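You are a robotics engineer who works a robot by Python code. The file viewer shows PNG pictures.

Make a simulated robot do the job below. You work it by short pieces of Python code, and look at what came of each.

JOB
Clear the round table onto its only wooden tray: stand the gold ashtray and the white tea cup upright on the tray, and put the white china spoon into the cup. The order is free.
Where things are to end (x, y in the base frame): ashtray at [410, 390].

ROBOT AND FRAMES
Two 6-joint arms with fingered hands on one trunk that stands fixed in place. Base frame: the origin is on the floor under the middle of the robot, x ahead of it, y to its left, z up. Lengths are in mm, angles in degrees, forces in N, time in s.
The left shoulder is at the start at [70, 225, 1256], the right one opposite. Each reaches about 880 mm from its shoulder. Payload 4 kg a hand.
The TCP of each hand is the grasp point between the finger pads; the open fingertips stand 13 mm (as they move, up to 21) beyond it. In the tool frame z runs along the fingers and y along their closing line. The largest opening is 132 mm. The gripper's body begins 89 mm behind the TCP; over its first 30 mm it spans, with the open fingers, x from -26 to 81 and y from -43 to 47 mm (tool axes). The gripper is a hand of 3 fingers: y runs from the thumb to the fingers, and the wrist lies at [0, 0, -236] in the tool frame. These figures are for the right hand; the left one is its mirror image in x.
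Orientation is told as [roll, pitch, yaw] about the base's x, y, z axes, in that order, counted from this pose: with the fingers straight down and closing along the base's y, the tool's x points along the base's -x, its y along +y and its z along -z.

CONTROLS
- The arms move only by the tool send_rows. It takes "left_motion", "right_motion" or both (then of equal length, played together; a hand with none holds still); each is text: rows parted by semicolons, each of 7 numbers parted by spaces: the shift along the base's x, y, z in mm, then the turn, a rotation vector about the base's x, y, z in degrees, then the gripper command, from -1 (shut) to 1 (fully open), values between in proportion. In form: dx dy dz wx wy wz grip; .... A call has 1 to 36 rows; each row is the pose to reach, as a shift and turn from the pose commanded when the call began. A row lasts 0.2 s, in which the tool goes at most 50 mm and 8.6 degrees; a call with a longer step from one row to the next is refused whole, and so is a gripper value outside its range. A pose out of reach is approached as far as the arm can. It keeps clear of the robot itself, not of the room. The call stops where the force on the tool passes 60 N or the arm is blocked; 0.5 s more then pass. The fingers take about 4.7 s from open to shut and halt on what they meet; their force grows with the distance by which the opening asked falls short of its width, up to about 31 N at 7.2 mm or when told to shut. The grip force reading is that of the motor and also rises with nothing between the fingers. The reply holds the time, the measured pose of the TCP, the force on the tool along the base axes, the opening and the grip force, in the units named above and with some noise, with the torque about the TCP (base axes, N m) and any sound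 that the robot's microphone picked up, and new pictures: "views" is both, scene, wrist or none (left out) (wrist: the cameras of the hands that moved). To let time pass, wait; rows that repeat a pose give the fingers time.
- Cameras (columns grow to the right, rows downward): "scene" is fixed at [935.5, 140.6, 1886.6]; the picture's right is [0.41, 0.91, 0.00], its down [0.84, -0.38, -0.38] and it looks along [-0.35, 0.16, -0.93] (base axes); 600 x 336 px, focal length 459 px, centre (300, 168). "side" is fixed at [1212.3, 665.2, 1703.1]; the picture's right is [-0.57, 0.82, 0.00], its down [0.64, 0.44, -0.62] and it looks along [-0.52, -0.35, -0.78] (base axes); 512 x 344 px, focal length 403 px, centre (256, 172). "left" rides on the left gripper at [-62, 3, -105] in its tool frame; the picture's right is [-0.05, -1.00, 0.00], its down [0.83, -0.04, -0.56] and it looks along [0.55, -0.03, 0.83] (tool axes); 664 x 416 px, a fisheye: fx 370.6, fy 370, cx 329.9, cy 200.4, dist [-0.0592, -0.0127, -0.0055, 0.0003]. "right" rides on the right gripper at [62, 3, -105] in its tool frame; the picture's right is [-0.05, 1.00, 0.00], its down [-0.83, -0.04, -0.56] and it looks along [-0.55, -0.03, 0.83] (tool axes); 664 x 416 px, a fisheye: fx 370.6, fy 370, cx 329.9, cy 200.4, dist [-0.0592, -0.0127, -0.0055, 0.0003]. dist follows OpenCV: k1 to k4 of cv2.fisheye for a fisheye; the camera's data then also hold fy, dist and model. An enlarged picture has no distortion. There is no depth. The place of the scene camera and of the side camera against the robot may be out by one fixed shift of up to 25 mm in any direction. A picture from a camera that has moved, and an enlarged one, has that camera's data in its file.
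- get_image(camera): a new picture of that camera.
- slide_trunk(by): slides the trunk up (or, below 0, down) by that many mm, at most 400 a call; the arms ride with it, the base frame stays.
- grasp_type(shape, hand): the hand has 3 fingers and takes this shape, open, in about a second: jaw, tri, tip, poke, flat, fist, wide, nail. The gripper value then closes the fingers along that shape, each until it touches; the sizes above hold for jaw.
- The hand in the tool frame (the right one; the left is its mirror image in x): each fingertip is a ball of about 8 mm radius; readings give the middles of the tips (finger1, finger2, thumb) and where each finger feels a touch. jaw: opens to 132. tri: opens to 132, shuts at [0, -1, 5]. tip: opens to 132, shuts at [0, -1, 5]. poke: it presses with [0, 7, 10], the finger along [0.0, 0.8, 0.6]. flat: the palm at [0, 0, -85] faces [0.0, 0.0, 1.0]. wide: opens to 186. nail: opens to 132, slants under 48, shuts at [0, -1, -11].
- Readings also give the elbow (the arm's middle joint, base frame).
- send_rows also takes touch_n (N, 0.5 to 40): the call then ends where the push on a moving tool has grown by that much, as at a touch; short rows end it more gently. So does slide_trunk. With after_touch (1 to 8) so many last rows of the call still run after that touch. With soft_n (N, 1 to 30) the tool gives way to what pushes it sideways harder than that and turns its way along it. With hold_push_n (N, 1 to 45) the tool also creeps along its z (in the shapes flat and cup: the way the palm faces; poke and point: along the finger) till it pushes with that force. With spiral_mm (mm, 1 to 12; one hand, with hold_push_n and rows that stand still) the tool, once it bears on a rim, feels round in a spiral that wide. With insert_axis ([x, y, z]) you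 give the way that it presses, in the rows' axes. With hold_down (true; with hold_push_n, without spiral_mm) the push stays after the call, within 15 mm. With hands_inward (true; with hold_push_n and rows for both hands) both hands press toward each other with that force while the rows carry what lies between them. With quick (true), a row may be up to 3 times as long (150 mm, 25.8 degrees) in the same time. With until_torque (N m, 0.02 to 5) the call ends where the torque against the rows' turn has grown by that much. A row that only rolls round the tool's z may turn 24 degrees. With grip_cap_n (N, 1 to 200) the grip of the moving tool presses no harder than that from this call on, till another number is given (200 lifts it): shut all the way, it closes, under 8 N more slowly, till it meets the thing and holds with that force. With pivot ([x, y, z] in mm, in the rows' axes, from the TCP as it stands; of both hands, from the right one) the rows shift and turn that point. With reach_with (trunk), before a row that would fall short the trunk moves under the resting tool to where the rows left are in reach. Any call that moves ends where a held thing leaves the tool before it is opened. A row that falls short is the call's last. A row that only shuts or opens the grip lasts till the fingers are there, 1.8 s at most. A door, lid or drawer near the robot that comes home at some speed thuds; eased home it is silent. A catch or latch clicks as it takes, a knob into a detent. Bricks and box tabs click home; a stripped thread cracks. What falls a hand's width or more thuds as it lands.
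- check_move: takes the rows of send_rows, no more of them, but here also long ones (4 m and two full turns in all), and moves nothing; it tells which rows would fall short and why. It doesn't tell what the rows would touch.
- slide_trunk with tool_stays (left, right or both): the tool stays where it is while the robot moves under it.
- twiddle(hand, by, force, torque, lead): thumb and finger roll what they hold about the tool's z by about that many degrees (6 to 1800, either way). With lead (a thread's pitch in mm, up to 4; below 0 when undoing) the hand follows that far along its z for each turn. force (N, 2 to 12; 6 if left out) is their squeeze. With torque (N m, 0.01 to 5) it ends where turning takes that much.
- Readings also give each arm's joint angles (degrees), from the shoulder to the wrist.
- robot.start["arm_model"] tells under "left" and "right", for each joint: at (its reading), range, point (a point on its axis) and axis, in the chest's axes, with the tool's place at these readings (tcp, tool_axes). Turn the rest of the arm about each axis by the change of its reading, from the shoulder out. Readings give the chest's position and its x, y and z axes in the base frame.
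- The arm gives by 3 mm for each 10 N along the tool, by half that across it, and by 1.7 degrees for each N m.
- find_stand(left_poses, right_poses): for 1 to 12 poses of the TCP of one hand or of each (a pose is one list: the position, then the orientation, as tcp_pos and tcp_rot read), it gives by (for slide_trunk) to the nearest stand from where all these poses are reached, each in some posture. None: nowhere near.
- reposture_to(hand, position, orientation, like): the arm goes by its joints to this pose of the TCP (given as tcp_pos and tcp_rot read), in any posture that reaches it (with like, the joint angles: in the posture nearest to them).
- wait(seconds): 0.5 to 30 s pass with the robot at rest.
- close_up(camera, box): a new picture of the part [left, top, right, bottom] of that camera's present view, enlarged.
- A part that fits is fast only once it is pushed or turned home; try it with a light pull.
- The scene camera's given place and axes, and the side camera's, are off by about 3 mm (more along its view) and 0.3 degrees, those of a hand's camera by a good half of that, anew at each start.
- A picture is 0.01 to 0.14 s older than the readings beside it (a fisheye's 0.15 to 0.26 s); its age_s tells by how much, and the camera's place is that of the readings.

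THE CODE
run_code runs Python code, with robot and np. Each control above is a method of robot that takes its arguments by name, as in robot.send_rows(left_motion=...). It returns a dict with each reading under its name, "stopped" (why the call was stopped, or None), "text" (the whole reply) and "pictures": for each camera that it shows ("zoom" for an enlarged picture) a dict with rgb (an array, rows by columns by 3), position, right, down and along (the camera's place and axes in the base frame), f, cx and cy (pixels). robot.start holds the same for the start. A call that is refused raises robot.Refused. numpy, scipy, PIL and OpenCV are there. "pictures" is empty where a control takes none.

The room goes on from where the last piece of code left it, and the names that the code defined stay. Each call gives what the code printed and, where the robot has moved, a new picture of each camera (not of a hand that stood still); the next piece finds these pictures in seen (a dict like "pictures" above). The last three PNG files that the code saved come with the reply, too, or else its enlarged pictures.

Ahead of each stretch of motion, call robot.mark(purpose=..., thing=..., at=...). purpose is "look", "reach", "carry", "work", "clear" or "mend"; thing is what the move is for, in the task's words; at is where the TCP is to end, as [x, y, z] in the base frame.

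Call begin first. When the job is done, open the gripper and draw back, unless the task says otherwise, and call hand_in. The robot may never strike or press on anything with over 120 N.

Request:
begin()

```text
The code runs in /workdir/runs/start0.
time: 0.0
left_tcp_pos: [426.1, 449.0, 1046.2]
left_tcp_rot: [0.8, 3.2, -0.3]
left_wrist_force: [-1.1, -0.1, -0.3]
left_torque: [0.01, -0.01, 0.02]
left_opening: 132.0
left_grip_force: 0.1
left_shape: jaw
left_fingertips: [[-12.5, 74.1, 5.3], [11.7, 74.0, 5.2], [-0.5, -75.7, 3.7]]
left_joint angles: [171.9, 69.5, 0.0, 111.2, 106.3, 77.4, -69.8]
left_elbow: [114.6, 525.5, 1360.9]
right_tcp_pos: [659.4, -224.8, 940.1]
right_tcp_rot: [0.0, 0.1, 0.0]
right_wrist_force: [0.3, -0.2, 0.2]
right_torque: [-0.01, 0.03, 0.0]
right_opening: 131.9
right_grip_force: 0.0
right_shape: jaw
right_fingertips: [[12.6, 74.2, 5.7], [-11.6, 74.2, 5.7], [-0.2, -74.0, 4.0]]
right_joint angles: [115.7, 0.0, 0.0, 65.6, 0.0, -49.1, -90.0]
right_elbow: [377.2, -225.0, 1370.1]
trunk travel left (down, up): [-789.0, 51.0]
chest position: [25.0, 0.3, 1256.0]
chest axes: [[0.9998, 0.0, -0.0192], [0.0, 1.0, -0.0001], [0.0192, 0.0001, 0.9998]]
at 0 s; pictures: scene, right, left, side
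```

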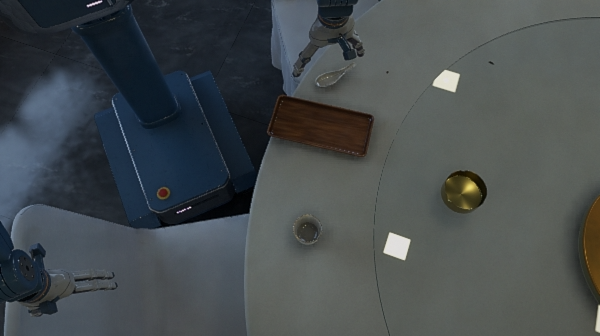

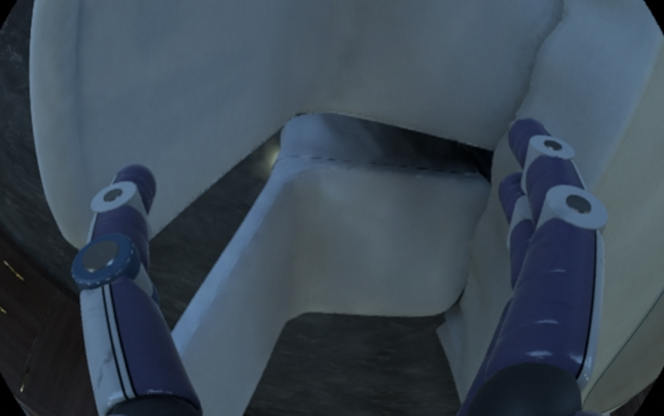

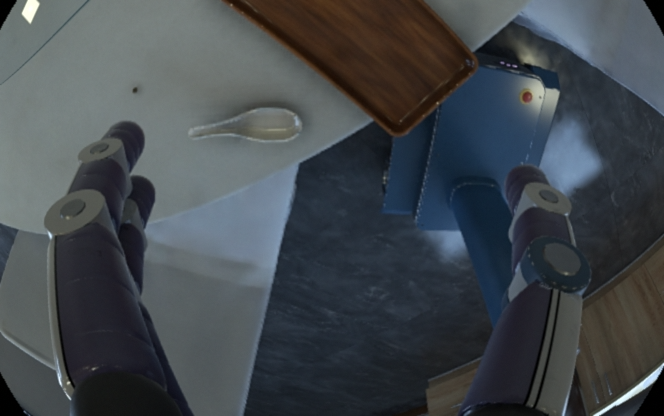

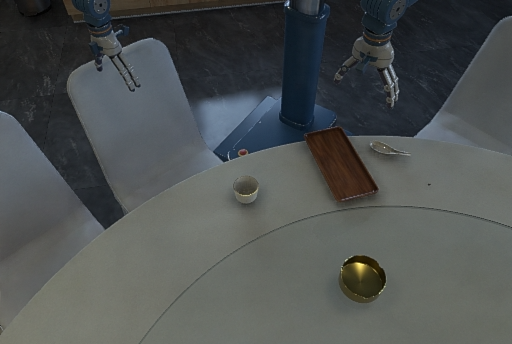

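```python
import json
from PIL import Image
print(robot.start.keys())
print(robot.start['text'])
print(robot.start['arm_model'])
for k,v in robot.start['pictures'].items():
    print(k,{a:b for a,b in v.items() if a!='rgb'})
def save(p,name,s=1):
    im=Image.fromarray(p['rgb'] if isinstance(p,dict) else p)
    if s!=1: im=im.resize((int(im.width*s),int(im.height*s)),Image.LANCZOS)
    im.save(name)
Z={}
def cu(cam,box,name):
    r=robot.close_up(camera=cam,box=box)
    p=r['pictures']['zoom']; Z[name]=p; save(p,name+'.png')
    print(name,p['rgb'].shape,{a:b for a,b in p.items() if a!='rgb'})
    return p
cu('scene',[255,50,395,170],'sc_tray')
cu('side',[290,110,430,215],'si_tray')
cu('scene',[280,205,336,255],'sc_cup')
```

```text
dict_keys(['stopped', 'text', 'time', 'left_tcp_pos', 'left_tcp_rot', 'left_wrist_force', 'left_torque', 'left_opening', 'left_grip_force', 'left_shape', 'left_fingertips', 'left_joint angles', 'left_elbow', 'right_tcp_pos', 'right_tcp_rot', 'right_wrist_force', 'right_torque', 'right_opening', 'right_grip_force', 'right_shape', 'right_fingertips', 'right_joint angles', 'right_elbow', 'trunk travel left (down, up)', 'chest position', 'chest axes', 'pictures', 'arm_model'])
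time: 0.0
left_tcp_pos: [426.1, 449.0, 1046.2]
left_tcp_rot: [0.8, 3.2, -0.3]
left_wrist_force: [-1.1, -0.1, -0.3]
left_torque: [0.01, -0.01, 0.02]
left_opening: 132.0
left_grip_force: 0.1
left_shape: jaw
left_fingertips: [[-12.5, 74.1, 5.3], [11.7, 74.0, 5.2], [-0.5, -75.7, 3.7]]
left_joint angles: [171.9, 69.5, 0.0, 111.2, 106.3, 77.4, -69.8]
left_elbow: [114.6, 525.5, 1360.9]
right_tcp_pos: [659.4, -224.8, 940.1]
right_tcp_rot: [0.0, 0.1, 0.0]
right_wrist_force: [0.3, -0.2, 0.2]
right_torque: [-0.01, 0.03, 0.0]
right_opening: 131.9
right_grip_force: 0.0
right_shape: jaw
right_fingertips: [[12.6, 74.2, 5.7], [-11.6, 74.2, 5.7], [-0.2, -74.0, 4.0]]
right_joint angles: [115.7, 0.0, 0.0, 65.6, 0.0, -49.1, -90.0]
right_elbow: [377.2, -225.0, 1370.1]
trunk travel left (down, up): [-789.0, 51.0]
chest position: [25.0, 0.3, 1256.0]
chest axes: [[0.9998, 0.0, -0.0192], [0.0, 1.0, -0.0001], [0.0192, 0.0001, 0.9998]]
{'left': {'at': [171.92, 69.53, 0.0, 111.24, 106.29, 77.41, -69.79], 'range': [[-66.0, 170.0], [-23.0, 147.0], [0.0, 0.0], [2.0, 144.0], [-164.0, 164.0], [-115.0, 115.0], [-172.0, 172.0]], 'point': [[45.9, 154.9, 1.3], [45.9, 224.9, 1.4], [50.0, 315.6, 35.0], [89.4, 527.1, 109.7], [193.8, 518.8, 93.8], [390.1, 445.5, 42.2], [389.2, 446.3, -12.8]], 'axis': [[0.0, -1.0, -0.0001], [-0.9926, 0.0, 0.1215], [0.0, 0.0, 0.0], [-0.1138, 0.3499, -0.9299], [-0.9098, 0.3394, 0.239], [0.3513, 0.9362, 0.0076], [0.0175, -0.0147, 0.9997]], 'slides': [False, False, False, False, False, False, False], 'tcp': [386.0, 449.0, -194.1], 'tool_axes': [[-0.9998, 0.006, 0.0176], [0.0062, 0.9999, 0.0146], [-0.0175, 0.0147, -0.9997]]}, 'right': {'at': [115.74, 0.0, 0.0, 65.63, 0.01, -49.08, -90.0], 'range': [[-66.0, 170.0], [-23.0, 147.0], [0.0, 0.0], [2.0, 144.0], [-164.0, 164.0], [-115.0, 115.0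], [-172.0, 172.0]], 'point': [[45.9, -155.1, 1.3], [45.9, -225.1, 1.3], [132.2, -225.1, 45.0], [347.2, -225.1, 120.2], [445.2, -225.1, 79.9], [613.4, -225.0, -55.3], [615.5, -225.0, -110.3]], 'axis': [[0.0, -1.0, -0.0001], [0.4515, 0.0001, -0.8923], [0.0, 0.0, 0.0], [-0.0001, 1.0, 0.0], [0.7794, 0.0001, -0.6265], [0.0, -1.0, -0.0001], [0.0372, 0.0001, -0.9993]], 'slides': [False, False, False, False, False, False, False], 'tcp': [622.2, -225.0, -291.5], 'tool_axes': [[-0.9993, -0.0001, -0.0372], [-0.0001, 1.0, 0.0001], [0.0372, 0.0001, -0.9993]]}}
scene {'position': array([ 935.5,  140.6, 1886.6]), 'right': array([0.4124, 0.911 , 0.    ]), 'down': array([ 0.8429, -0.3815, -0.3794]), 'along': array([-0.3456,  0.1564, -0.9252]), 'f': 458.7, 'cx': 300.0, 'cy': 168.0, 'age_s': 0.023}
right {'position': array([ 597.3, -222.1, 1045.8]), 'right': array([ 0.0525,  0.9987, -0.    ]), 'down': array([ 0.8306, -0.0437,  0.5552]), 'along': array([ 0.5545, -0.0292, -0.8317]), 'f': 370.6, 'cx': 329.9, 'cy': 200.4, 'fy': 370.0, 'dist': array([-0.0592, -0.0127, -0.0055,  0.0003]), 'model': 'fisheye', 'age_s': 0.229}
left {'position': array([ 493.8,  449.6, 1147.6]), 'right': array([ 0.0449, -0.9988, -0.0172]), 'down': array([-0.7988, -0.0462,  0.5998]), 'along': array([-0.5999, -0.0132, -0.7999]), 'f': 370.6, 'cx': 329.9, 'cy': 200.4, 'fy': 370.0, 'dist': array([-0.0592, -0.0127, -0.0055,  0.0003]), 'model': 'fisheye', 'age_s': 0.177}
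side {'position': array([1212.3,  665.2, 1703.1]), 'right': array([-0.5654,  0.8248,  0.    ]), 'down': array([ 0.6443,  0.4417, -0.6244]), 'along': array([-0.515 , -0.353 , -0.7811]), 'f': 403.1, 'cx': 256.0, 'cy': 172.0, 'age_s': 0.022}
sc_tray (336, 600, 3) {'position': array([ 935.5,  140.6, 1886.6]), 'right': array([0.4124, 0.911 , 0.    ]), 'down': array([ 0.8429, -0.3815, -0.3794]), 'along': array([-0.3456,  0.1564, -0.9252]), 'f': 1284.3, 'cx': 230.0, 'cy': 330.4, 'age_s': 0.023}
si_tray (344, 512, 3) {'position': array([1212.3,  665.2, 1703.1]), 'right': array([-0.5654,  0.8248,  0.    ]), 'down': array([ 0.6443,  0.4417, -0.6244]), 'along': array([-0.515 , -0.353 , -0.7811]), 'f': 1320.8, 'cx': -84.7, 'cy': 203.1, 'age_s': 0.022}
sc_cup (336, 600, 3) {'position': array([ 935.5,  140.6, 1886.6]), 'right': array([0.4124, 0.911 , 0.    ]), 'down': array([ 0.8429, -0.3815, -0.3794]), 'along': array([-0.3456,  0.1564, -0.9252]), 'f': 3082.3, 'cx': 246.2, 'cy': -248.6, 'age_s': 0.023}
at 0 s; pictures: sc_tray.png, si_tray.png, sc_cup.png
```

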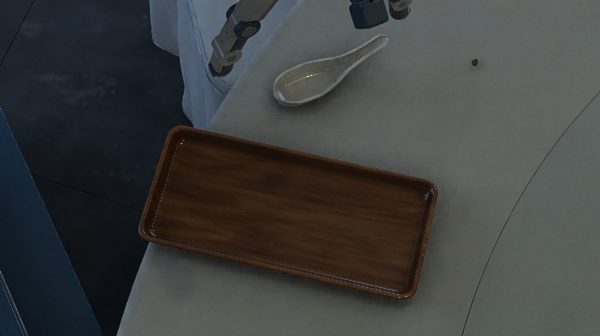

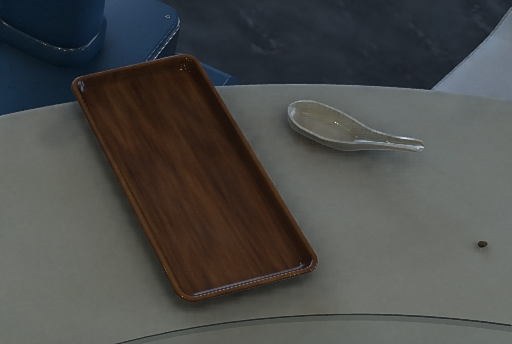

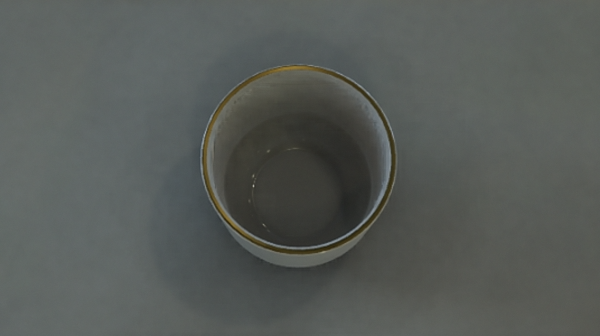

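```python
cu('side',[220,168,272,212],'si_cup')
cu('scene',[434,162,494,220],'sc_ash')
cu('side',[330,248,396,310],'si_ash')
```

```text
si_cup (344, 512, 3) {'position': array([1212.3,  665.2, 1703.1]), 'right': array([-0.5654,  0.8248,  0.    ]), 'down': array([ 0.6443,  0.4417, -0.6244]), 'along': array([-0.515 , -0.353 , -0.7811]), 'f': 3151.8, 'cx': 334.2, 'cy': 31.3, 'age_s': 0.022}
sc_ash (336, 600, 3) {'position': array([ 935.5,  140.6, 1886.6]), 'right': array([0.4124, 0.911 , 0.    ]), 'down': array([ 0.8429, -0.3815, -0.3794]), 'along': array([-0.3456,  0.1564, -0.9252]), 'f': 2657.1, 'cx': -650.1, 'cy': 34.8, 'age_s': 0.023}
si_ash (344, 512, 3) {'position': array([1212.3,  665.2, 1703.1]), 'right': array([-0.5654,  0.8248,  0.    ]), 'down': array([ 0.6443,  0.4417, -0.6244]), 'along': array([-0.515 , -0.353 , -0.7811]), 'f': 2236.8, 'cx': -337.7, 'cy': -421.7, 'age_s': 0.022}
at 0 s; pictures: si_cup.png, sc_ash.png, si_ash.png
```

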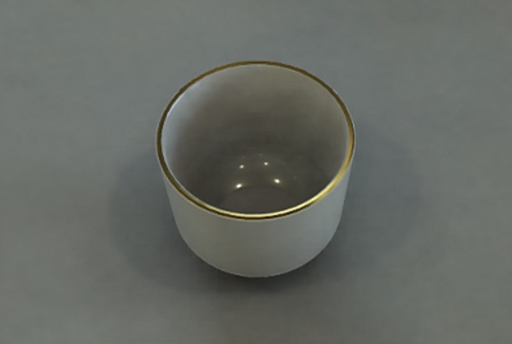

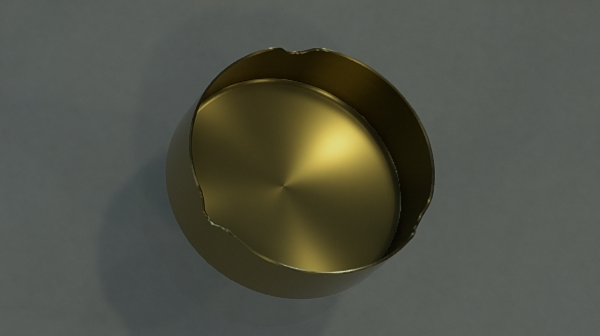

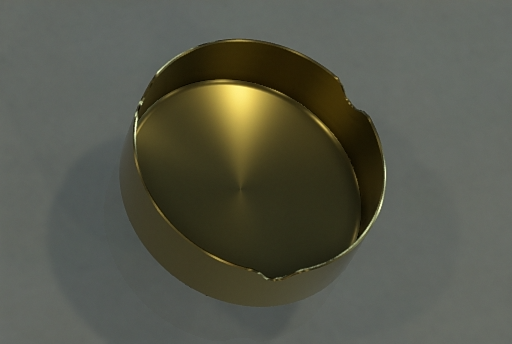

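```python
cu('scene',[305,55,365,95],'sc_sp')
cu('side',[362,130,418,168],'si_sp')
cu('left',[170,80,320,170],'l_sp')
```

```text
sc_sp (336, 600, 3) {'position': array([ 935.5,  140.6, 1886.6]), 'right': array([0.4124, 0.911 , 0.    ]), 'down': array([ 0.8429, -0.3815, -0.3794]), 'along': array([-0.3456,  0.1564, -0.9252]), 'f': 3852.9, 'cx': 6.0, 'cy': 949.2, 'age_s': 0.023}
si_sp (344, 512, 3) {'position': array([1212.3,  665.2, 1703.1]), 'right': array([-0.5654,  0.8248,  0.    ]), 'down': array([ 0.6443,  0.4417, -0.6244]), 'along': array([-0.515 , -0.353 , -0.7811]), 'f': 3649.5, 'cx': -957.1, 'cy': 380.2, 'age_s': 0.022}
l_sp (664, 664, 3) {'position': array([ 493.8,  449.6, 1147.6]), 'right': array([ 0.0449, -0.9988, -0.0172]), 'down': array([-0.7988, -0.0462,  0.5998]), 'along': array([-0.5999, -0.0132, -0.7999]), 'f': 1431.8, 'cx': 702.2, 'cy': 655.5, 'age_s': 0.177}
at 0 s; pictures: sc_sp.png, si_sp.png, l_sp.png
```

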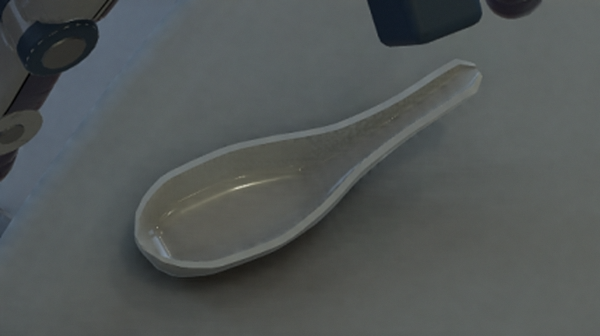

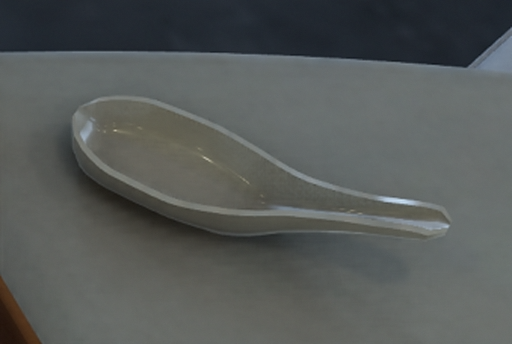

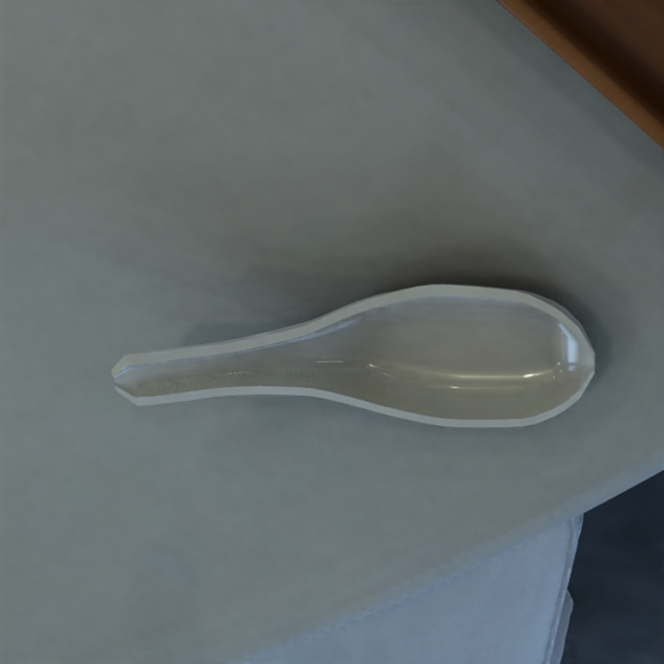

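```python
import cv2
from scipy.optimize import least_squares
def ray(p,u,v):
    if p.get('model')=='fisheye':
        K=np.array([[p['f'],0,p['cx']],[0,p['fy'],p['cy']],[0,0,1.]])
        x,y=cv2.fisheye.undistortPoints(np.array([[[u,v]]],float),K,np.array(p['dist'],float))[0,0]
    else:
        x=(u-p['cx'])/p['f']; y=(v-p['cy'])/p['f']
    d=x*np.array(p['right'])+y*np.array(p['down'])+np.array(p['along'])
    return np.array(p['position'],float),d/np.linalg.norm(d)
def proj(p,X,sh=np.zeros(3)):
    X=np.atleast_2d(np.array(X,float))-np.array(p['position'])-sh
    c=np.stack([X@p['right'],X@p['down'],X@p['along']],1)
    if p.get('model')=='fisheye':
        r=np.hypot(c[:,0],c[:,1]); th=np.arctan2(r,c[:,2]); k=p['dist']
        td=th*(1+k[0]*th**2+k[1]*th**4+k[2]*th**6+k[3]*th**8)
        return np.stack([p['cx']+p['f']*td*c[:,0]/r,p['cy']+p['fy']*td*c[:,1]/r],1)
    return np.stack([p['cx']+p['f']*c[:,0]/c[:,2],p['cy']+p['f']*c[:,1]/c[:,2]],1)
def tri(rays):
    A=np.zeros((3,3));b=np.zeros(3)
    for o,d in rays:
        M=np.eye(3)-np.outer(d,d);A+=M;b+=M@o
    X=np.linalg.solve(A,b)
    return X,[float(np.linalg.norm(np.cross(X-o,d))) for o,d in rays]
def onz(p,u,v,z,sh=np.zeros(3)):
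    o,d=ray(p,u,v);o=o+sh
    return o+d*(z-o[2])/d[2]
np.set_printoptions(precision=1,suppress=True)
S=robot.start['pictures']
print('speck',tri([ray(Z['sc_tray'],474.5,62.5),ray(Z['si_tray'],482.5,244)]))
print('sp tip',tri([ray(Z['sc_sp'],477,67),ray(Z['si_sp'],450,223)]))
print('ash c',tri([ray(Z['sc_ash'],283,186),ray(Z['si_ash'],241,188)]))
cu('left',[300,0,500,150],'l_tray')
cu('left',[105,60,165,120],'l_speck')
cu('scene',[285,0,385,90],'sc_hand')
```

```text
speck (array([349.2, 682.6, 766.7]), [0.05641659810007235, 0.05641659810024938])
sp tip (array([303.3, 600.5, 801.6]), [0.32600600513430955, 0.3260060051343733])
ash c (array([765.4, 647.9, 829. ]), [0.7049494363977578, 0.7049494363979555])
l_tray (664, 664, 3) {'position': array([ 493.8,  449.6, 1147.6]), 'right': array([ 0., -1., -0.]), 'down': array([-0.8, -0. ,  0.6]), 'along': array([-0.6, -0. , -0.8]), 'f': 978.4, 'cx': 89.9, 'cy': 737.9, 'age_s': 0.177}
l_speck (664, 664, 3) {'position': array([ 493.8,  449.6, 1147.6]), 'right': array([ 0., -1., -0.]), 'down': array([-0.8, -0. ,  0.6]), 'along': array([-0.6, -0. , -0.8]), 'f': 2329.5, 'cx': 1816.0, 'cy': 1181.1, 'age_s': 0.177}
sc_hand (336, 600, 3) {'position': array([ 935.5,  140.6, 1886.6]), 'right': array([0.4, 0.9, 0. ]), 'down': array([ 0.8, -0.4, -0.4]), 'along': array([-0.3,  0.2, -0.9]), 'f': 1712.4, 'cx': 169.3, 'cy': 627.2, 'age_s': 0.023}
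at 0 s; pictures: l_tray.png, l_speck.png, sc_hand.png
```

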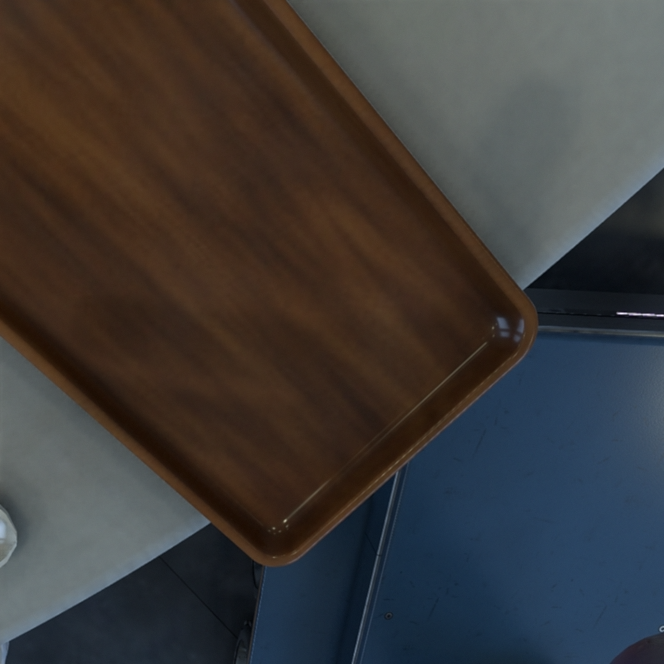

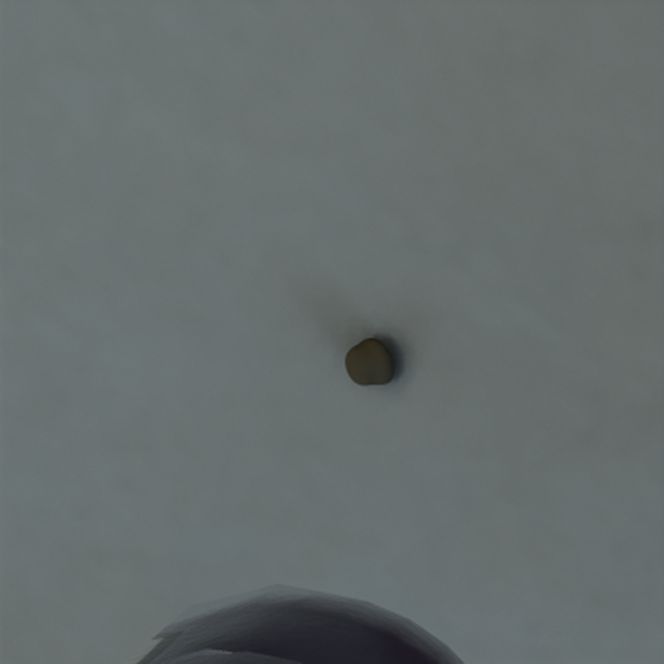

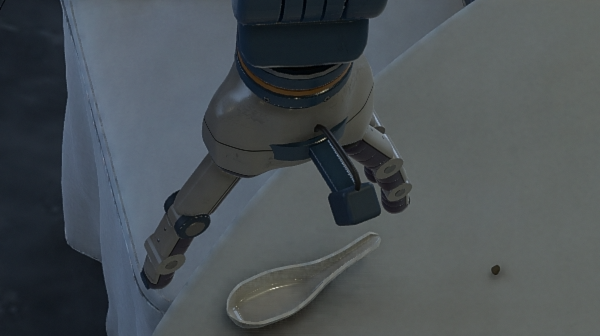

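```python
from scipy.spatial.transform import Rotation as Rot
from PIL import ImageDraw
R0=np.array([[-1,0,0],[0,1,0],[0,0,-1.]])
def Rm(rpy): return Rot.from_euler('xyz',rpy,degrees=True).as_matrix()@R0
def rpy(R): return Rot.from_matrix(R@R0.T).as_euler('xyz',degrees=True)
st=robot.start
tips={}
for h in ['left','right']:
    tips[h]=np.array(st[h+'_tcp_pos'])+np.array(st[h+'_fingertips'])@Rm(st[h+'_tcp_rot']).T
def over(p,pts,name,sh=np.zeros(3),r=3,s=1,lines=()):
    im=Image.fromarray(p['rgb'])
    im=Image.fromarray((255*(np.array(im)/255.)**0.7).astype(np.uint8))
    if s!=1: im=im.resize((int(im.width*s),int(im.height*s)),Image.LANCZOS)
    d=ImageDraw.Draw(im)
    if len(pts):
        for u,v in proj(p,pts,sh)*s: d.ellipse([u-r,v-r,u+r,v+r],outline=(255,0,0))
    for L in lines:
        d.line([tuple(q) for q in proj(p,L,sh)*s],fill=(0,255,0),width=1)
    if name: im.save(name)
    return im
cu('side',[320,40,420,115],'si_lh');cu('side',[75,35,155,100],'si_rh');cu('scene',[20,250,130,325],'sc_rh')
ims=[over(Z['sc_hand'],tips['left'],None),over(Z['si_lh'],tips['left'],None),over(Z['sc_rh'],tips['right'],None),over(Z['si_rh'],tips['right'],None)]
def mont(ims,name,cols=2):
    w=max(i.width for i in ims);h=max(i.height for i in ims)
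    M=Image.new('RGB',(w*cols,h*((len(ims)+cols-1)//cols)))
    for k,i in enumerate(ims): M.paste(i,(w*(k%cols),h*(k//cols)))
    M.save(name)
import os
for f in ['si_lh','si_rh','sc_rh']: os.remove(f+'.png')
mont(ims,'m.png')
for n,h in [('sc_hand','left'),('si_lh','left'),('sc_rh','right'),('si_rh','right')]: print(n,proj(Z[n],tips[h]))
```

```text
si_lh (344, 512, 3) {'position': array([1212.3,  665.2, 1703.1]), 'right': array([-0.6,  0.8,  0. ]), 'down': array([ 0.6,  0.4, -0.6]), 'along': array([-0.5, -0.4, -0.8]), 'f': 1849.1, 'cx': -266.9, 'cy': 605.4, 'age_s': 0.022}
si_rh (344, 512, 3) {'position': array([1212.3,  665.2, 1703.1]), 'right': array([-0.6,  0.8,  0. ]), 'down': array([ 0.6,  0.4, -0.6]), 'along': array([-0.5, -0.4, -0.8]), 'f': 2133.5, 'cx': 1002.2, 'cy': 725.0, 'age_s': 0.022}
sc_rh (336, 600, 3) {'position': array([ 935.5,  140.6, 1886.6]), 'right': array([0.4, 0.9, 0. ]), 'down': array([ 0.8, -0.4, -0.4]), 'along': array([-0.3,  0.2, -0.9]), 'f': 2054.9, 'cx': 1308.0, 'cy': -367.4, 'age_s': 0.023}
sc_hand [[411.9 215.1]
 [393.5 182.9]
 [172.6 286.9]]
si_lh [[346.3 322.1]
 [365.1 294.3]
 [101.  204.1]]
sc_rh [[463.5 135.8]
 [478.  185.6]
 [142.1 303.2]]
si_rh [[363.5 282.4]
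 [331.7 306.2]
 [161.  196.9]]
at 0 s; pictures: m.png
```

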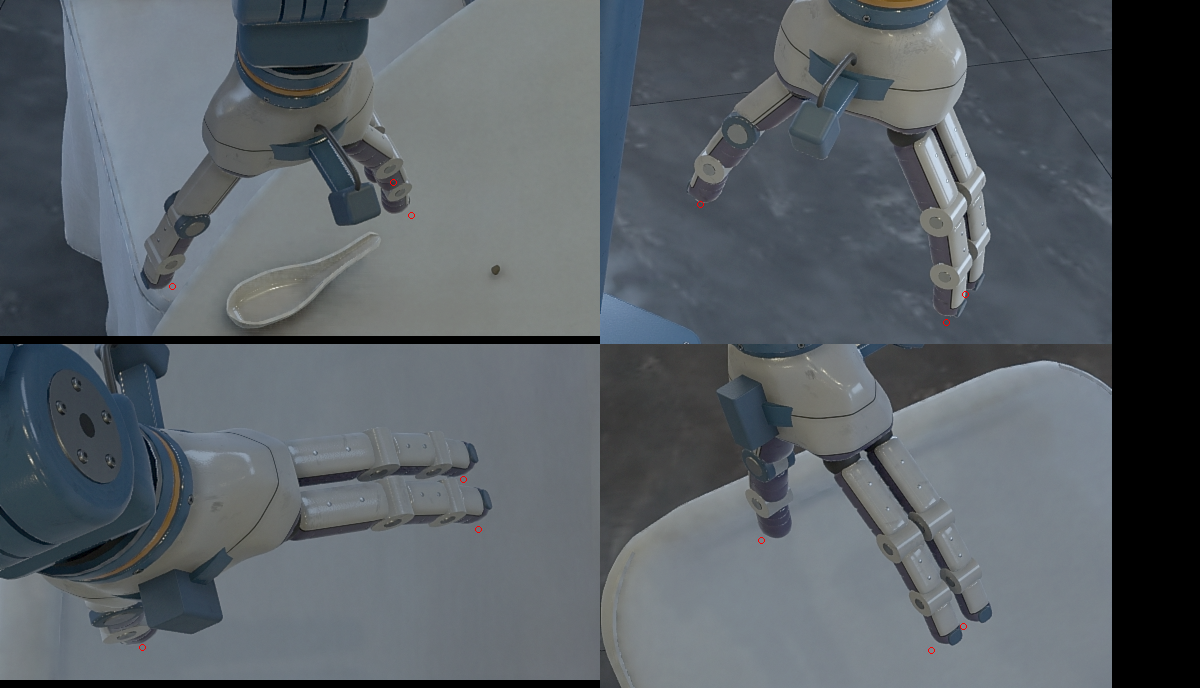

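```python
known=[('sc_hand',tips['left'][0],(394,199)),('sc_hand',tips['left'][2],(156,274)),
('si_lh',tips['left'][0],(348,301)),('si_lh',tips['left'][2],(106,187)),
('sc_rh',tips['right'][0],(460,114)),('sc_rh',tips['right'][1],(473,160)),
('si_rh',tips['right'][0],(376,263)),('si_rh',tips['right'][1],(346,286)),('si_rh',tips['right'][2],(176,179))]
free={'speck':[('sc_tray',(474.5,62.5)),('si_tray',(482.5,244)),('l_speck',(369,362))],
'sptip':[('sc_sp',(477,67)),('si_sp',(450,223)),('l_sp',(112,379))],
'spbowl':[('sc_sp',(143,252)),('si_sp',(77,110)),('l_sp',(594,362))],
'trayA':[('sc_tray',(174,127.5)),('si_tray',(192,56.5)),('l_tray',(273,566))],
'trayB':[('sc_tray',(140.5,237)),('si_tray',(73,80)),('l_tray',(538,323))]}
def camof(n): return {'sc':0,'si':1,'l':2}[n.split('_')[0]]
def adj(p,dp,dr):
    q=dict(p);R=Rot.from_rotvec(np.radians(dr)).as_matrix()
    q['position']=np.array(p['position'])+dp
    for k in ['right','down','along']: q[k]=R@np.array(p[k])
    return q
def camfix(n,x):
    c=camof(n); o=3+6*c
    return adj(Z[n],x[o:o+3]+(x[:3] if c<2 else 0),x[o+3:o+6])
def res(x):
    r=[]
    for n,X,uv in known:
        p=camfix(n,x);o,d=ray(p,*uv); r+=list(np.cross(X-o,d)/1.5)
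    for i,(k,L) in enumerate(free.items()):
        X=x[21+3*i:24+3*i]
        for n,uv in L:
            p=camfix(n,x);o,d=ray(p,*uv); r+=list(np.cross(X-o,d)/(0.5 if k in('speck','sptip') else 1.2))
    r+=list(x[:3]/20)
    for c in range(3):
        o=3+6*c;f=1 if c<2 else 0.6
        r+=list(x[o:o+3]/(2.5*f))+list(x[o+3:o+6]/(0.25*f))
    return np.array(r)
x0=np.zeros(21+3*len(free))
for i,(k,L) in enumerate(free.items()): x0[21+3*i:24+3*i]=tri([ray(Z[n],*uv) for n,uv in L])[0]
sol=least_squares(res,x0);XF=sol.x
np.set_printoptions(precision=2,suppress=True)
print(sol.cost,XF[:3],XF[3:21].reshape(3,6))
cov=np.linalg.inv(sol.jac.T@sol.jac)
for i,k in enumerate(free): print(k,XF[21+3*i:24+3*i],np.sqrt(np.diag(cov))[21+3*i:24+3*i])
C=lambda n: camfix(n,XF)
print('ash c',tri([ray(C('sc_ash'),283,186),ray(C('si_ash'),241,188)]))
print('trayC',tri([ray(C('sc_tray'),436,186),ray(C('si_tray'),316,267)]))
print('trayD',tri([ray(C('sc_tray'),410,297.5),ray(C('si_tray'),184,300)]))
def circ(c,r,n=72):
    t=np.linspace(0,2*np.pi,n+1);return np.array(c)+np.stack([r*np.cos(t),r*np.sin(t),0*t],1)
def fitc(obs,x0):
    def f(x): return [np.linalg.norm(onz(p,u,v,x[2])[:2]-x[:2])-x[3] for p,L in obs for u,v in L]
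    s=least_squares(f,x0);return s.x,np.abs(s.fun).max()
cuprim=fitc([(C('sc_cup'),[(200.5,165),(397,160),(298,65),(298,254),(229,92),(368,93),(228,226),(368,226)]),(C('si_cup'),[(156,140),(355.5,138),(256,61),(256,220)])],[600,200,820,35]);print(cuprim)
ashrim=fitc([(C('sc_ash'),[(189,150),(435,178),(322,273),(230,64),(400,93),(260,256),(380,262)]),(C('si_ash'),[(235,39),(386,175),(134,140),(170,219),(345,252),(310,59),(220,258)])],[765,648,860,50]);print(ashrim)
mont([over(C(n),[],None,lines=[circ(c[0][:3],c[0][3])]) for n,c in [('sc_cup',cuprim),('si_cup',cuprim),('sc_ash',ashrim),('si_ash',ashrim)]],'m.png')
```

```text
8.562144279548033 [15.51  3.37  4.  ] [[ 0.54 -0.13  0.91 -0.18  0.11 -0.26]
 [-0.3   0.18 -0.84  0.14 -0.11 -0.01]
 [ 0.04  0.13 -0.32 -0.02 -0.03 -0.06]]
speck [361.32 688.85 763.12] [1.77 1.48 2.38]
sptip [315.63 606.21 798.49] [1.91 1.26 2.39]
spbowl [319.35 479.06 777.59] [2.48 1.17 3.42]
trayA [309.11 371.62 774.84] [2.36 1.1  3.17]
trayB [410.11 293.29 780.47] [1.76 1.09 2.62]
ash c (array([779.72, 653.13, 824.57]), [0.08946675679044697, 0.0894667567903254])
trayC (array([479.36, 578.31, 776.79]), [0.5439224011920651, 0.543922401191815])
trayD (array([574.56, 499.76, 776.07]), [0.45270353111988415, 0.4527035311198334])
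(array([699.95, 275.28, 817.95,  34.85]), np.float64(0.4184856891839388))
(array([779.76, 653.09, 860.69,  49.65]), np.float64(0.9206105407534366))
at 0 s; pictures: m.png
```

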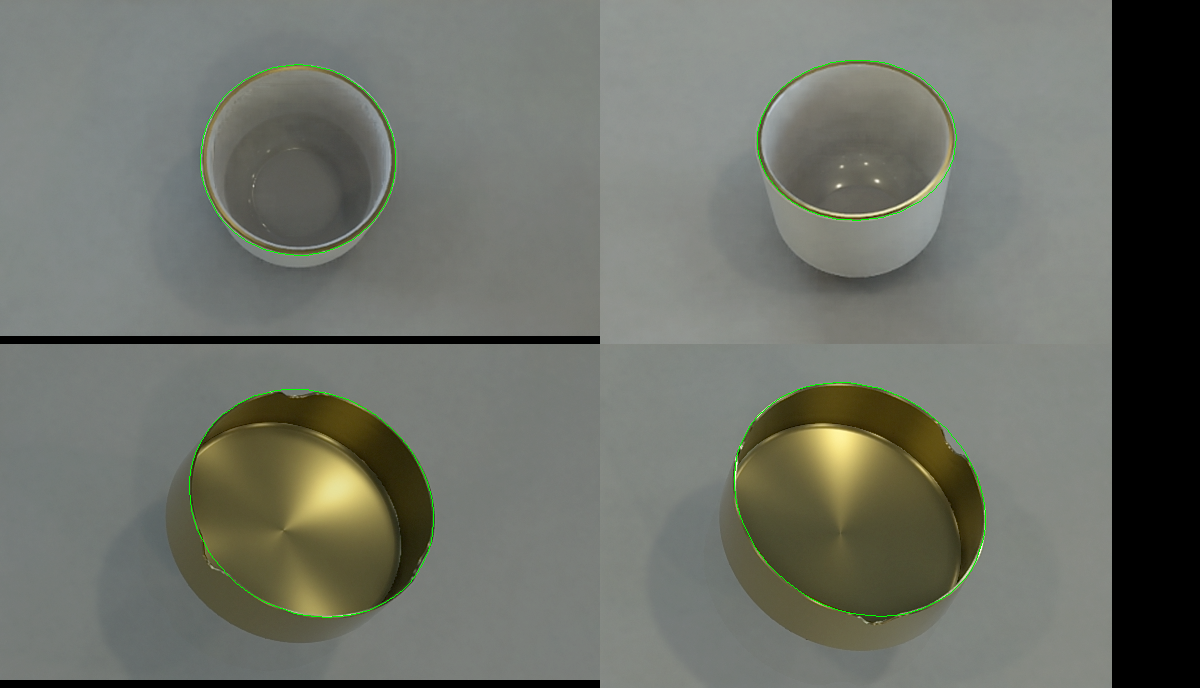

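```python
Z['sc_full']=S['scene'];Z['si_full']=S['side'];Z['l_full']=S['left']
tt=fitc([(C('sc_full'),[(374,215),(384,160),(415,102),(490,41),(560,20),(377,265),(388,330)]),(C('si_full'),[(143,340),(200,277),(270,232),(340,211),(400,206),(460,211),(508,224)]),(C('sc_tray'),[(463,333),(500,235),(598,93)]),(C('si_tray'),[(125,342),(370,314),(510,326)])],[1000,900,822,600]);print('turntable',tt)
tb=fitc([(C('sc_full'),[(245,265),(247,330),(256,183),(378,2)]),(C('si_full'),[(2,327),(104,231),(222,164),(380,136),(510,155)]),(C('l_full'),[(300,162),(370,124),(150,215),(520,12)])],[1000,900,760,900]);print('table',tb)
for uv in [(153,38),(68,85),(125,205),(210,150)]: print(uv,onz(C('si_full'),*uv,900))
print('chair top', tri([ray(C('sc_full'),25,207),ray(C('si_full'),155,39)]))
cu('scene',[262,88,382,162],'sc_tray2');cu('side',[296,120,390,208],'si_tray2')
mont([over(C('sc_full'),[],None,s=2,lines=[circ(tt[0][:3],tt[0][3],360),circ(tb[0][:3],tb[0][3],360)]),over(C('si_full'),[],None,s=2)],'m.png',1)
```

```text
turntable (array([1107.71, 1019.2 ,  821.55,  689.81]), np.float64(5.365879728462573))
table (array([1145.76, 1069.98,  756.52, 1062.58]), np.float64(13.132119992908656))
(153, 38) [ 411.1  -323.06  900.  ]
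(68, 85) [ 744.09 -363.85  900.  ]
(125, 205) [959.84 105.45 900.  ]
(210, 150) [706.36 163.63 900.  ]
chair top (array([ 423.06, -289.47,  918.34]), [6.602537079041319, 6.602537079041322])
sc_tray2 (336, 600, 3) {'position': array([ 935.5,  140.6, 1886.6]), 'right': array([0.41, 0.91, 0.  ]), 'down': array([ 0.84, -0.38, -0.38]), 'along': array([-0.35,  0.16, -0.93]), 'f': 2082.6, 'cx': 200.1, 'cy': 363.2, 'age_s': 0.023}
si_tray2 (344, 512, 3) {'position': array([1212.3,  665.2, 1703.1]), 'right': array([-0.57,  0.82,  0.  ]), 'down': array([ 0.64,  0.44, -0.62]), 'along': array([-0.52, -0.35, -0.78]), 'f': 1575.9, 'cx': -84.1, 'cy': 203.3, 'age_s': 0.022}
at 0 s; pictures: sc_tray2.png, si_tray2.png, m.png
```

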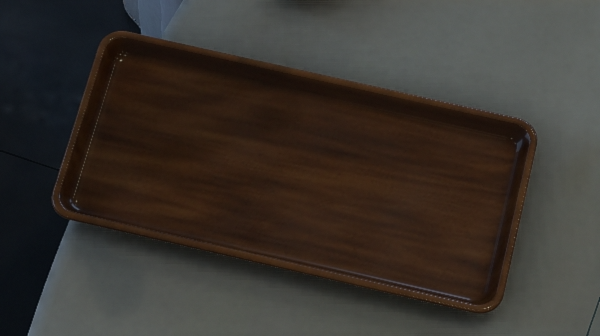

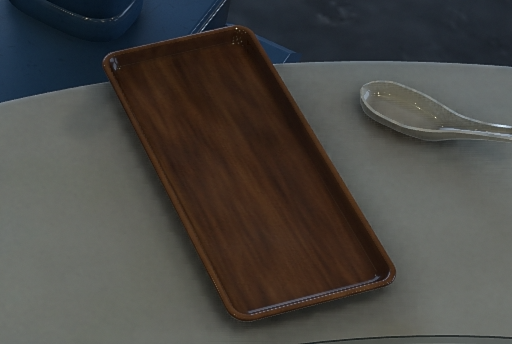

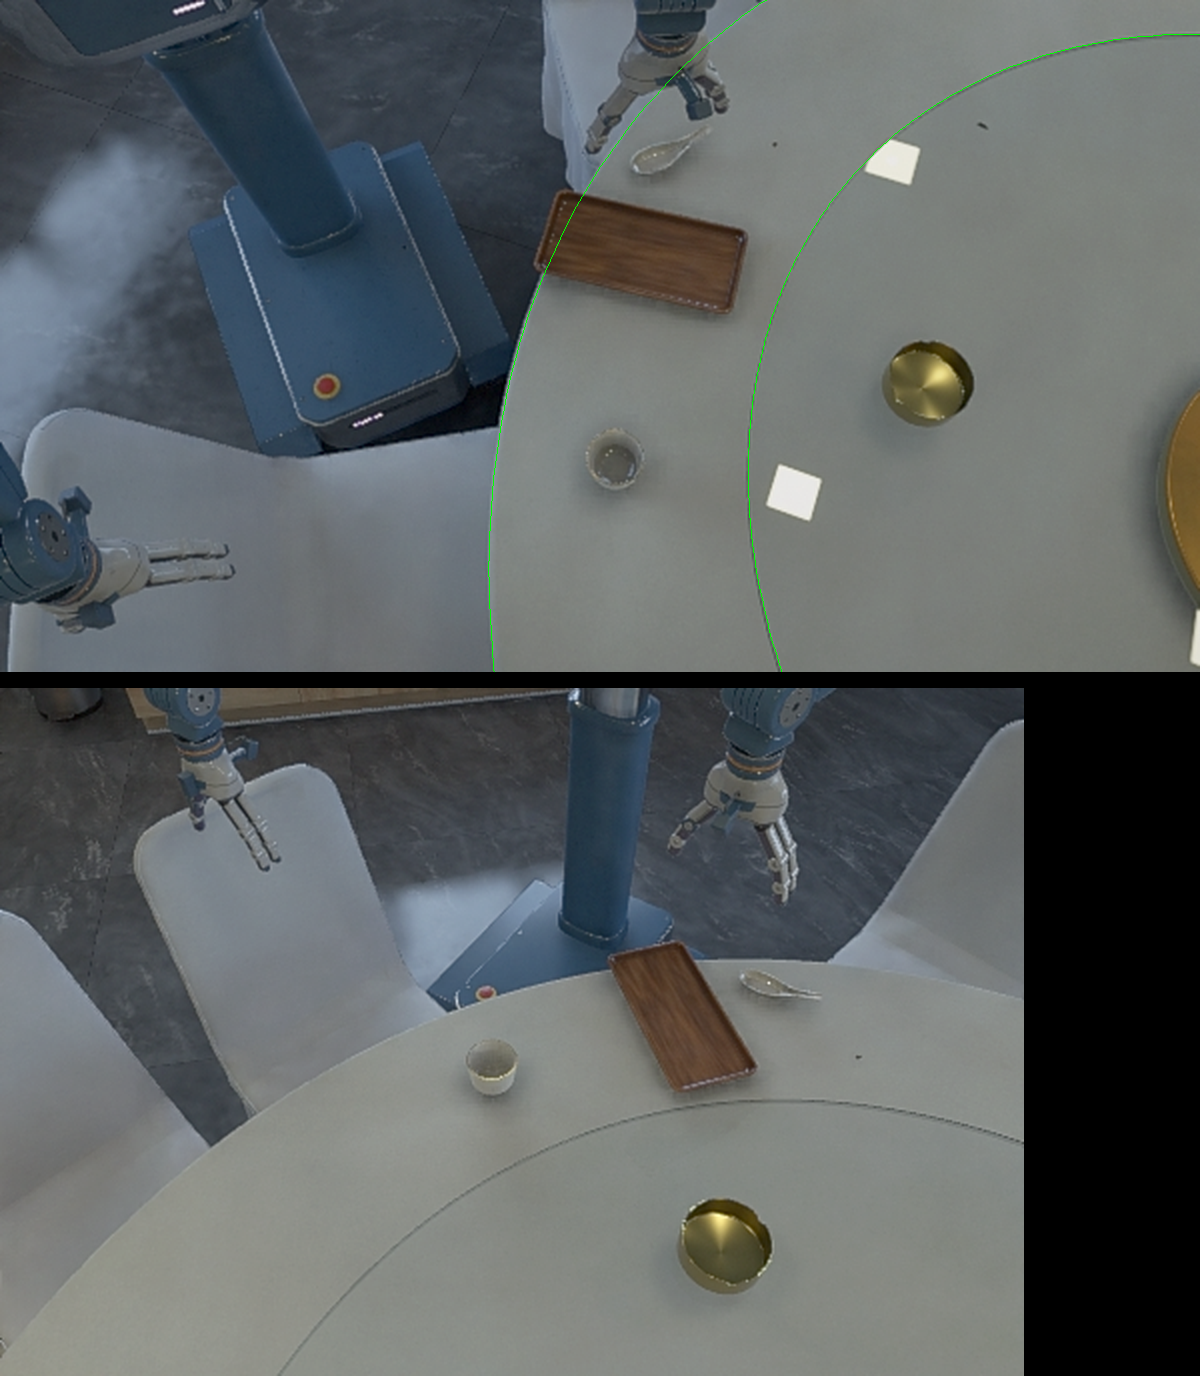

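```python
AM=robot.start['arm_model']
CH=np.array(st['chest position']);CA=np.array(st['chest axes']).T
def fk(h,q,dz=0,pts=False):
    m=AM[h];R=np.eye(3);t=np.zeros(3);P=[]
    for i in range(7):
        a=np.array(m['axis'][i]);p=np.array(m['point'][i]);P.append(R@p+t)
        if np.linalg.norm(a)<.5: continue
        Ri=Rot.from_rotvec(a/np.linalg.norm(a)*np.radians(q[i]-m['at'][i])).as_matrix()
        t=t+R@(p-Ri@p);R=R@Ri
    o=CH+[0,0,dz]
    p=CA@(R@np.array(m['tcp'])+t)+o;Rt=CA@R@np.array(m['tool_axes']).T
    if pts: return p,Rt,np.array([CA@x+o for x in P])
    return p,Rt
for h in AM:
    p,R,P=fk(h,st[h+'_joint angles'],0,True);print(h,p,rpy(R));print(P)
for pit in [20,25,30,35,40,45,50]:
    for yaw in [20,31,40]:
        r=robot.find_stand(left_poses=[[779.8,653.1,844,0,-(90-pit),yaw]])
        print(pit,yaw,r['text'])
```

```text
left [ 407.29  449.53 1054.54] [ 0.85  2.11 -0.32]
[[  70.92  155.2  1256.4 ]
 [  70.92  225.2  1256.5 ]
 [  75.68  315.89 1290.05]
 [ 116.55  527.35 1364.05]
 [ 220.62  519.12 1346.13]
 [ 415.93  445.96 1290.72]
 [ 413.97  446.78 1235.75]]
right [ 641.4  -224.76  952.37] [-0.01 -1.    0.01]
[[  70.92 -154.8  1256.43]
 [  70.92 -224.8  1256.44]
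 [ 158.07 -224.8  1298.41]
 [ 374.52 -224.79 1369.32]
 [ 471.72 -224.79 1327.13]
 [ 637.26 -224.71 1188.7 ]
 [ 638.28 -224.72 1133.67]]
20 20 by: None
20 31 by: -300.0
20 40 by: None
25 20 by: None
25 31 by: None
25 40 by: None
30 20 by: None
30 31 by: None
30 40 by: None
35 20 by: None
35 31 by: None
35 40 by: None
40 20 by: None
40 31 by: None
40 40 by: None
45 20 by: None
45 31 by: None
45 40 by: None
50 20 by: None
50 31 by: None
50 40 by: None
at 0 s; pictures: scene, side
```

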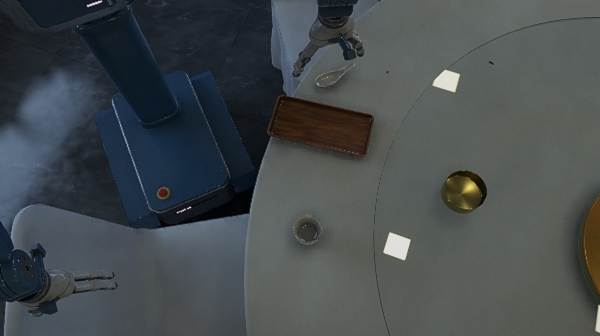

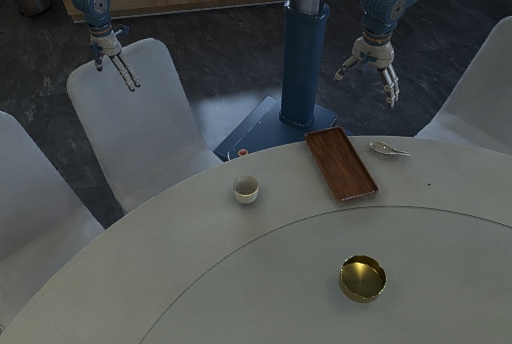

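```python
np.set_printoptions(precision=1,suppress=True,linewidth=160)
# correction of the model so that it gives the TCP readings
def fk2(h,q,dz=0,pts=False):
    p,R,P=fk(h,q,0,True)
    E=Rot.from_rotvec([0,np.radians(1.1),0]).as_matrix();piv=np.array([0,0,60.]);d=CA[:,2]*dz
    p=E@(p-piv)+piv+d;P=(P-piv)@E.T+piv+d;R=E@R
    return (p,R,P) if pts else (p,R)
for h in AM:
    p,R=fk2(h,st[h+'_joint angles']);print(p,rpy(R),st[h+'_tcp_pos'])
IDX=[0,1,3,4,5,6]
def ik(h,p,R,q0,dz=0):
    q0=np.array(q0,float)
    def f(x):
        q=q0.copy();q[IDX]=x;pp,RR=fk2(h,q,dz)
        return np.r_[pp-p,200*Rot.from_matrix(RR@R.T).as_rotvec(),0.002*(x-q0[IDX])]
    s=least_squares(f,q0[IDX]);q=q0.copy();q[IDX]=s.x
    return q,np.linalg.norm(s.fun[:6])
ASH=np.array([779.8,653.1,844.])
for pit in [15,20,22,25,28,30,33]:
    out=[]
    for yaw in [15,20,25,31,37,42]:
        R=Rm([0,-(90-pit),yaw]);p=ASH-8*R[:,2]
        r=robot.find_stand(left_poses=[list(map(float,p))+[0,-(90-pit),yaw]])
        out.append(r['by'])
    print(pit,out)
for dz in [-200,-250,-300]:
  for pit,yaw in [(20,31),(20,22),(25,31),(25,22)]:
    R=Rm([0,-(90-pit),yaw]);p=ASH-8*R[:,2]
    print(dz,pit,yaw,ik('left',p,R,[100,31,0,40,60,20,0],dz))
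R=Rm([0,-70,31]);p=ASH-8*R[:,2]
p0=np.array(st['left_tcp_pos']);Ri=Rm(st['left_tcp_rot'])
rv=np.degrees(Rot.from_matrix(R@Ri.T).as_rotvec())
print(robot.check_move(left_motion=' '.join('%.1f'%v for v in np.r_[p-p0,rv,1]))['text'])
```

```text
[ 426.3  449.5 1046.5] [ 0.8  3.2 -0.3] [426.1, 449.0, 1046.2]
[ 658.4 -224.8  939.9] [-0.   0.1  0. ] [659.4, -224.8, 940.1]
15 [-300.0, -300.0, -300.0, -300.0, -300.0, -300.0]
20 [None, -300.0, -300.0, -300.0, -300.0, -300.0]
22 [None, -300.0, -300.0, -300.0, -300.0, -300.0]
25 [None, None, -300.0, -300.0, -300.0, None]
28 [None, None, None, None, None, None]
30 [None, None, None, None, None, None]
33 [None, None, None, None, None, None]
-200 20 31 (array([108.9,  35.7,   0. ,  54.8,   1.1,  19.9,  78.2]), np.float64(0.0006124622273067794))
-200 20 22 (array([108.5,  39.3,   0. ,  52.6, -35.2,  19.2, 107.7]), np.float64(0.0011377247546461642))
-200 25 31 (array([110.1,  35.6,   0. ,  52.8,   8.7,  12.1,  70.3]), np.float64(0.0008848296168415022))
-200 25 22 (array([109.7,  39.1,   0. ,  50.6, -48. ,  11.9, 120.2]), np.float64(0.002292162233018995))
-250 20 31 (array([116.9,  37. ,   0. ,  58.4,   7.7,  17.3,  67.3]), np.float64(0.0006106292463092558))
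-250 20 22 (array([116.9,  40.8,   0. ,  56.3, -35.1,  14.9, 103.1]), np.float64(0.0014147477685256817))
-250 25 31 (array([117.6,  36.6,   0. ,  55.7,  24.9,  10. ,  50.3]), np.float64(0.0008053073868894062))
-250 25 22 (array([117.6,  40.1,   0. ,  53.6, -53.4,   7.4, 121.6]), np.float64(0.0038680853787178846))
-300 20 31 (array([123.7,  37.6,   0. ,  59.9,  19.4,  14.3,  52.4]), np.float64(0.000596909047390433))
-300 20 22 (array([124. ,  41.4,   0. ,  58. , -34.7,   9.8,  99.4]), np.float64(0.0021033399274955076))
-300 25 31 (array([123.9,  36.9,   0. ,  56.6,  53. ,   8.5,  19.4]), np.float64(0.0003747555163101974))
-300 25 22 (array([124.1,  40.5,   0. ,  54.6, -86.3,   2.9, 151.9]), np.float64(0.013728358298280724))
left hand would fall short: row 1 (row 1: the arm is stretched; short by 38.0 mm and 7.0 degrees; the last pose is in reach with the trunk moved by -100.0 mm; with reach_with the robot looks for a place from which the rows are in reach)
left fingertips at the last pose, as now bent (base frame): [[742.0, 718.0, 857.0], [735.0, 713.0, 834.0], [814.0, 587.0, 846.0]]
at 0 s; pictures: scene, side
```

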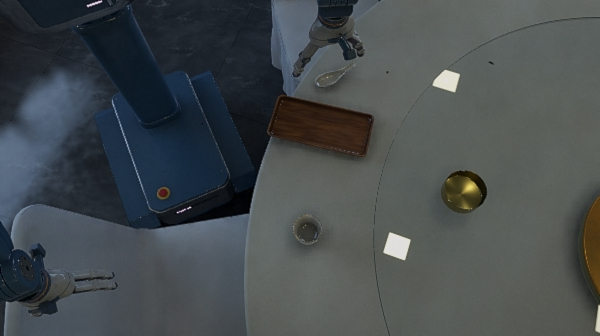

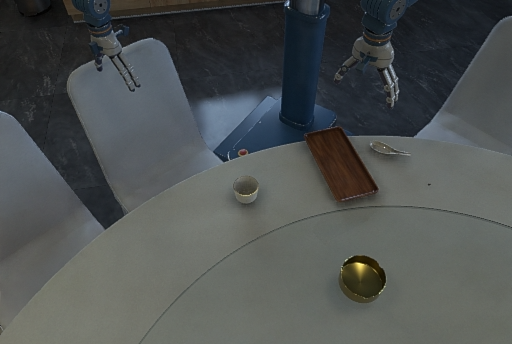

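```python
def row(p,R,p0,Rc,g): return ' '.join('%.2f'%v for v in np.r_[p-p0,np.degrees(Rot.from_matrix(R@Rc.T).as_rotvec())])+' %.3f'%g
for up in [150,200,250]:
  for pit in [25,30,35,40,45]:
    R=Rm([0,-(90-pit),31]);p=ASH-8*R[:,2]+CA[:,2]*up
    t=robot.check_move(left_motion=row(p,R,p0,Ri,1))['text'].split('\n')[0]
    q,e=ik('left',p,R,[110,35,0,50,60,20,0],0)
    print(up,pit,q,round(e,1),t[:200])
```

```text
150 25 [101.3  34.1   0.   47.4  -0.1  13.8  83.8] 0.0 every row is in reach
150 30 [101.9  34.    0.   44.5   8.5   5.5  75. ] 0.0 left hand would fall short: row 1 (row 1: the arm is stretched; short by 10.0 mm and 2.0 degrees; another posture of the arm reaches the last pose; with reach_with the robot looks for a place from whi
150 35 [101.1  33.6   0.   39.6 160.6   4.1 -76.4] 0.0 left hand would fall short: row 1 (row 1: joint 4 at its end (1 is at the shoulder); short by 24.0 mm and 3.0 degrees; another posture of the arm reaches the last pose; with reach_with the robot looks
150 40 [ 98.4  33.    0.   31.4  -4.7 -14.8  90.4] 0.0 left hand would fall short: row 1 (row 1: joint 4 at its end (1 is at the shoulder); short by 47.0 mm and 7.0 degrees; the last pose is in reach with the trunk moved by -100.0 mm; with reach_with the 
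150 45 [ 88.   31.9   0.   10.7 183.3  31.5 -92.3] 1.1 left hand would fall short: row 1 (row 1: joint 4 at its end (1 is at the shoulder); short by 70.0 mm and 9.0 degrees; no clear posture reaches the last pose from here; with reach_with the robot looks
200 25 [110.1  35.6   0.   52.8   8.7  12.1  70.3] 0.0 every row is in reach
200 30 [110.3  35.3   0.   49.3  42.2   4.7  37. ] 0.0 every row is in reach
200 35 [109.4  34.7   0.   44.1 145.6   7.1 -65.5] 0.0 left hand would fall short: row 1 (row 1: joint 4 at its end (1 is at the shoulder); short by 6.0 mm and 1.0 degrees; another posture of the arm reaches the last pose; with reach_with the robot looks 
200 40 [106.7  33.8   0.   36.3 165.8  17.1 -84.1] 0.0 left hand would fall short: row 1 (row 1: joint 4 at its end (1 is at the shoulder); short by 32.0 mm and 5.0 degrees; the last pose is in reach with the trunk moved by -50.0 mm; with reach_with the r
200 45 [ 99.6  32.6   0.   21.3 175.5  30.9 -90.3] 0.0 left hand would fall short: row 1 (row 1: joint 4 at its end (1 is at the shoulder); short by 58.0 mm and 7.0 degrees; no clear posture reaches the last pose from here; with reach_with the robot looks
250 25 [117.6  36.6   0.   55.7  24.9  10.   50.3] 0.0 every row is in reach
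250 30 [117.4  36.    0.   51.7  87.    5.8 -11.1] 0.0 every row is in reach
250 35 [116.   35.1   0.   45.9 143.8  11.5 -66.7] 0.0 every row is in reach
250 40 [112.8  34.    0.   37.5 161.   21.3 -82.1] 0.0 left hand would fall short: row 1 (row 1: joint 4 at its end (1 is at the shoulder); short by 23.0 mm and 3.0 degrees; another posture of the arm reaches the last pose; with reach_with the robot looks
250 45 [105.1  32.6   0.   21.7 171.8  35.2 -89.2] 0.0 left hand would fall short: row 1 (row 1: joint 4 at its end (1 is at the shoulder); short by 48.0 mm and 6.0 degrees; no clear posture reaches the last pose from here; with reach_with the robot looks
at 0 s; pictures: scene, side
```

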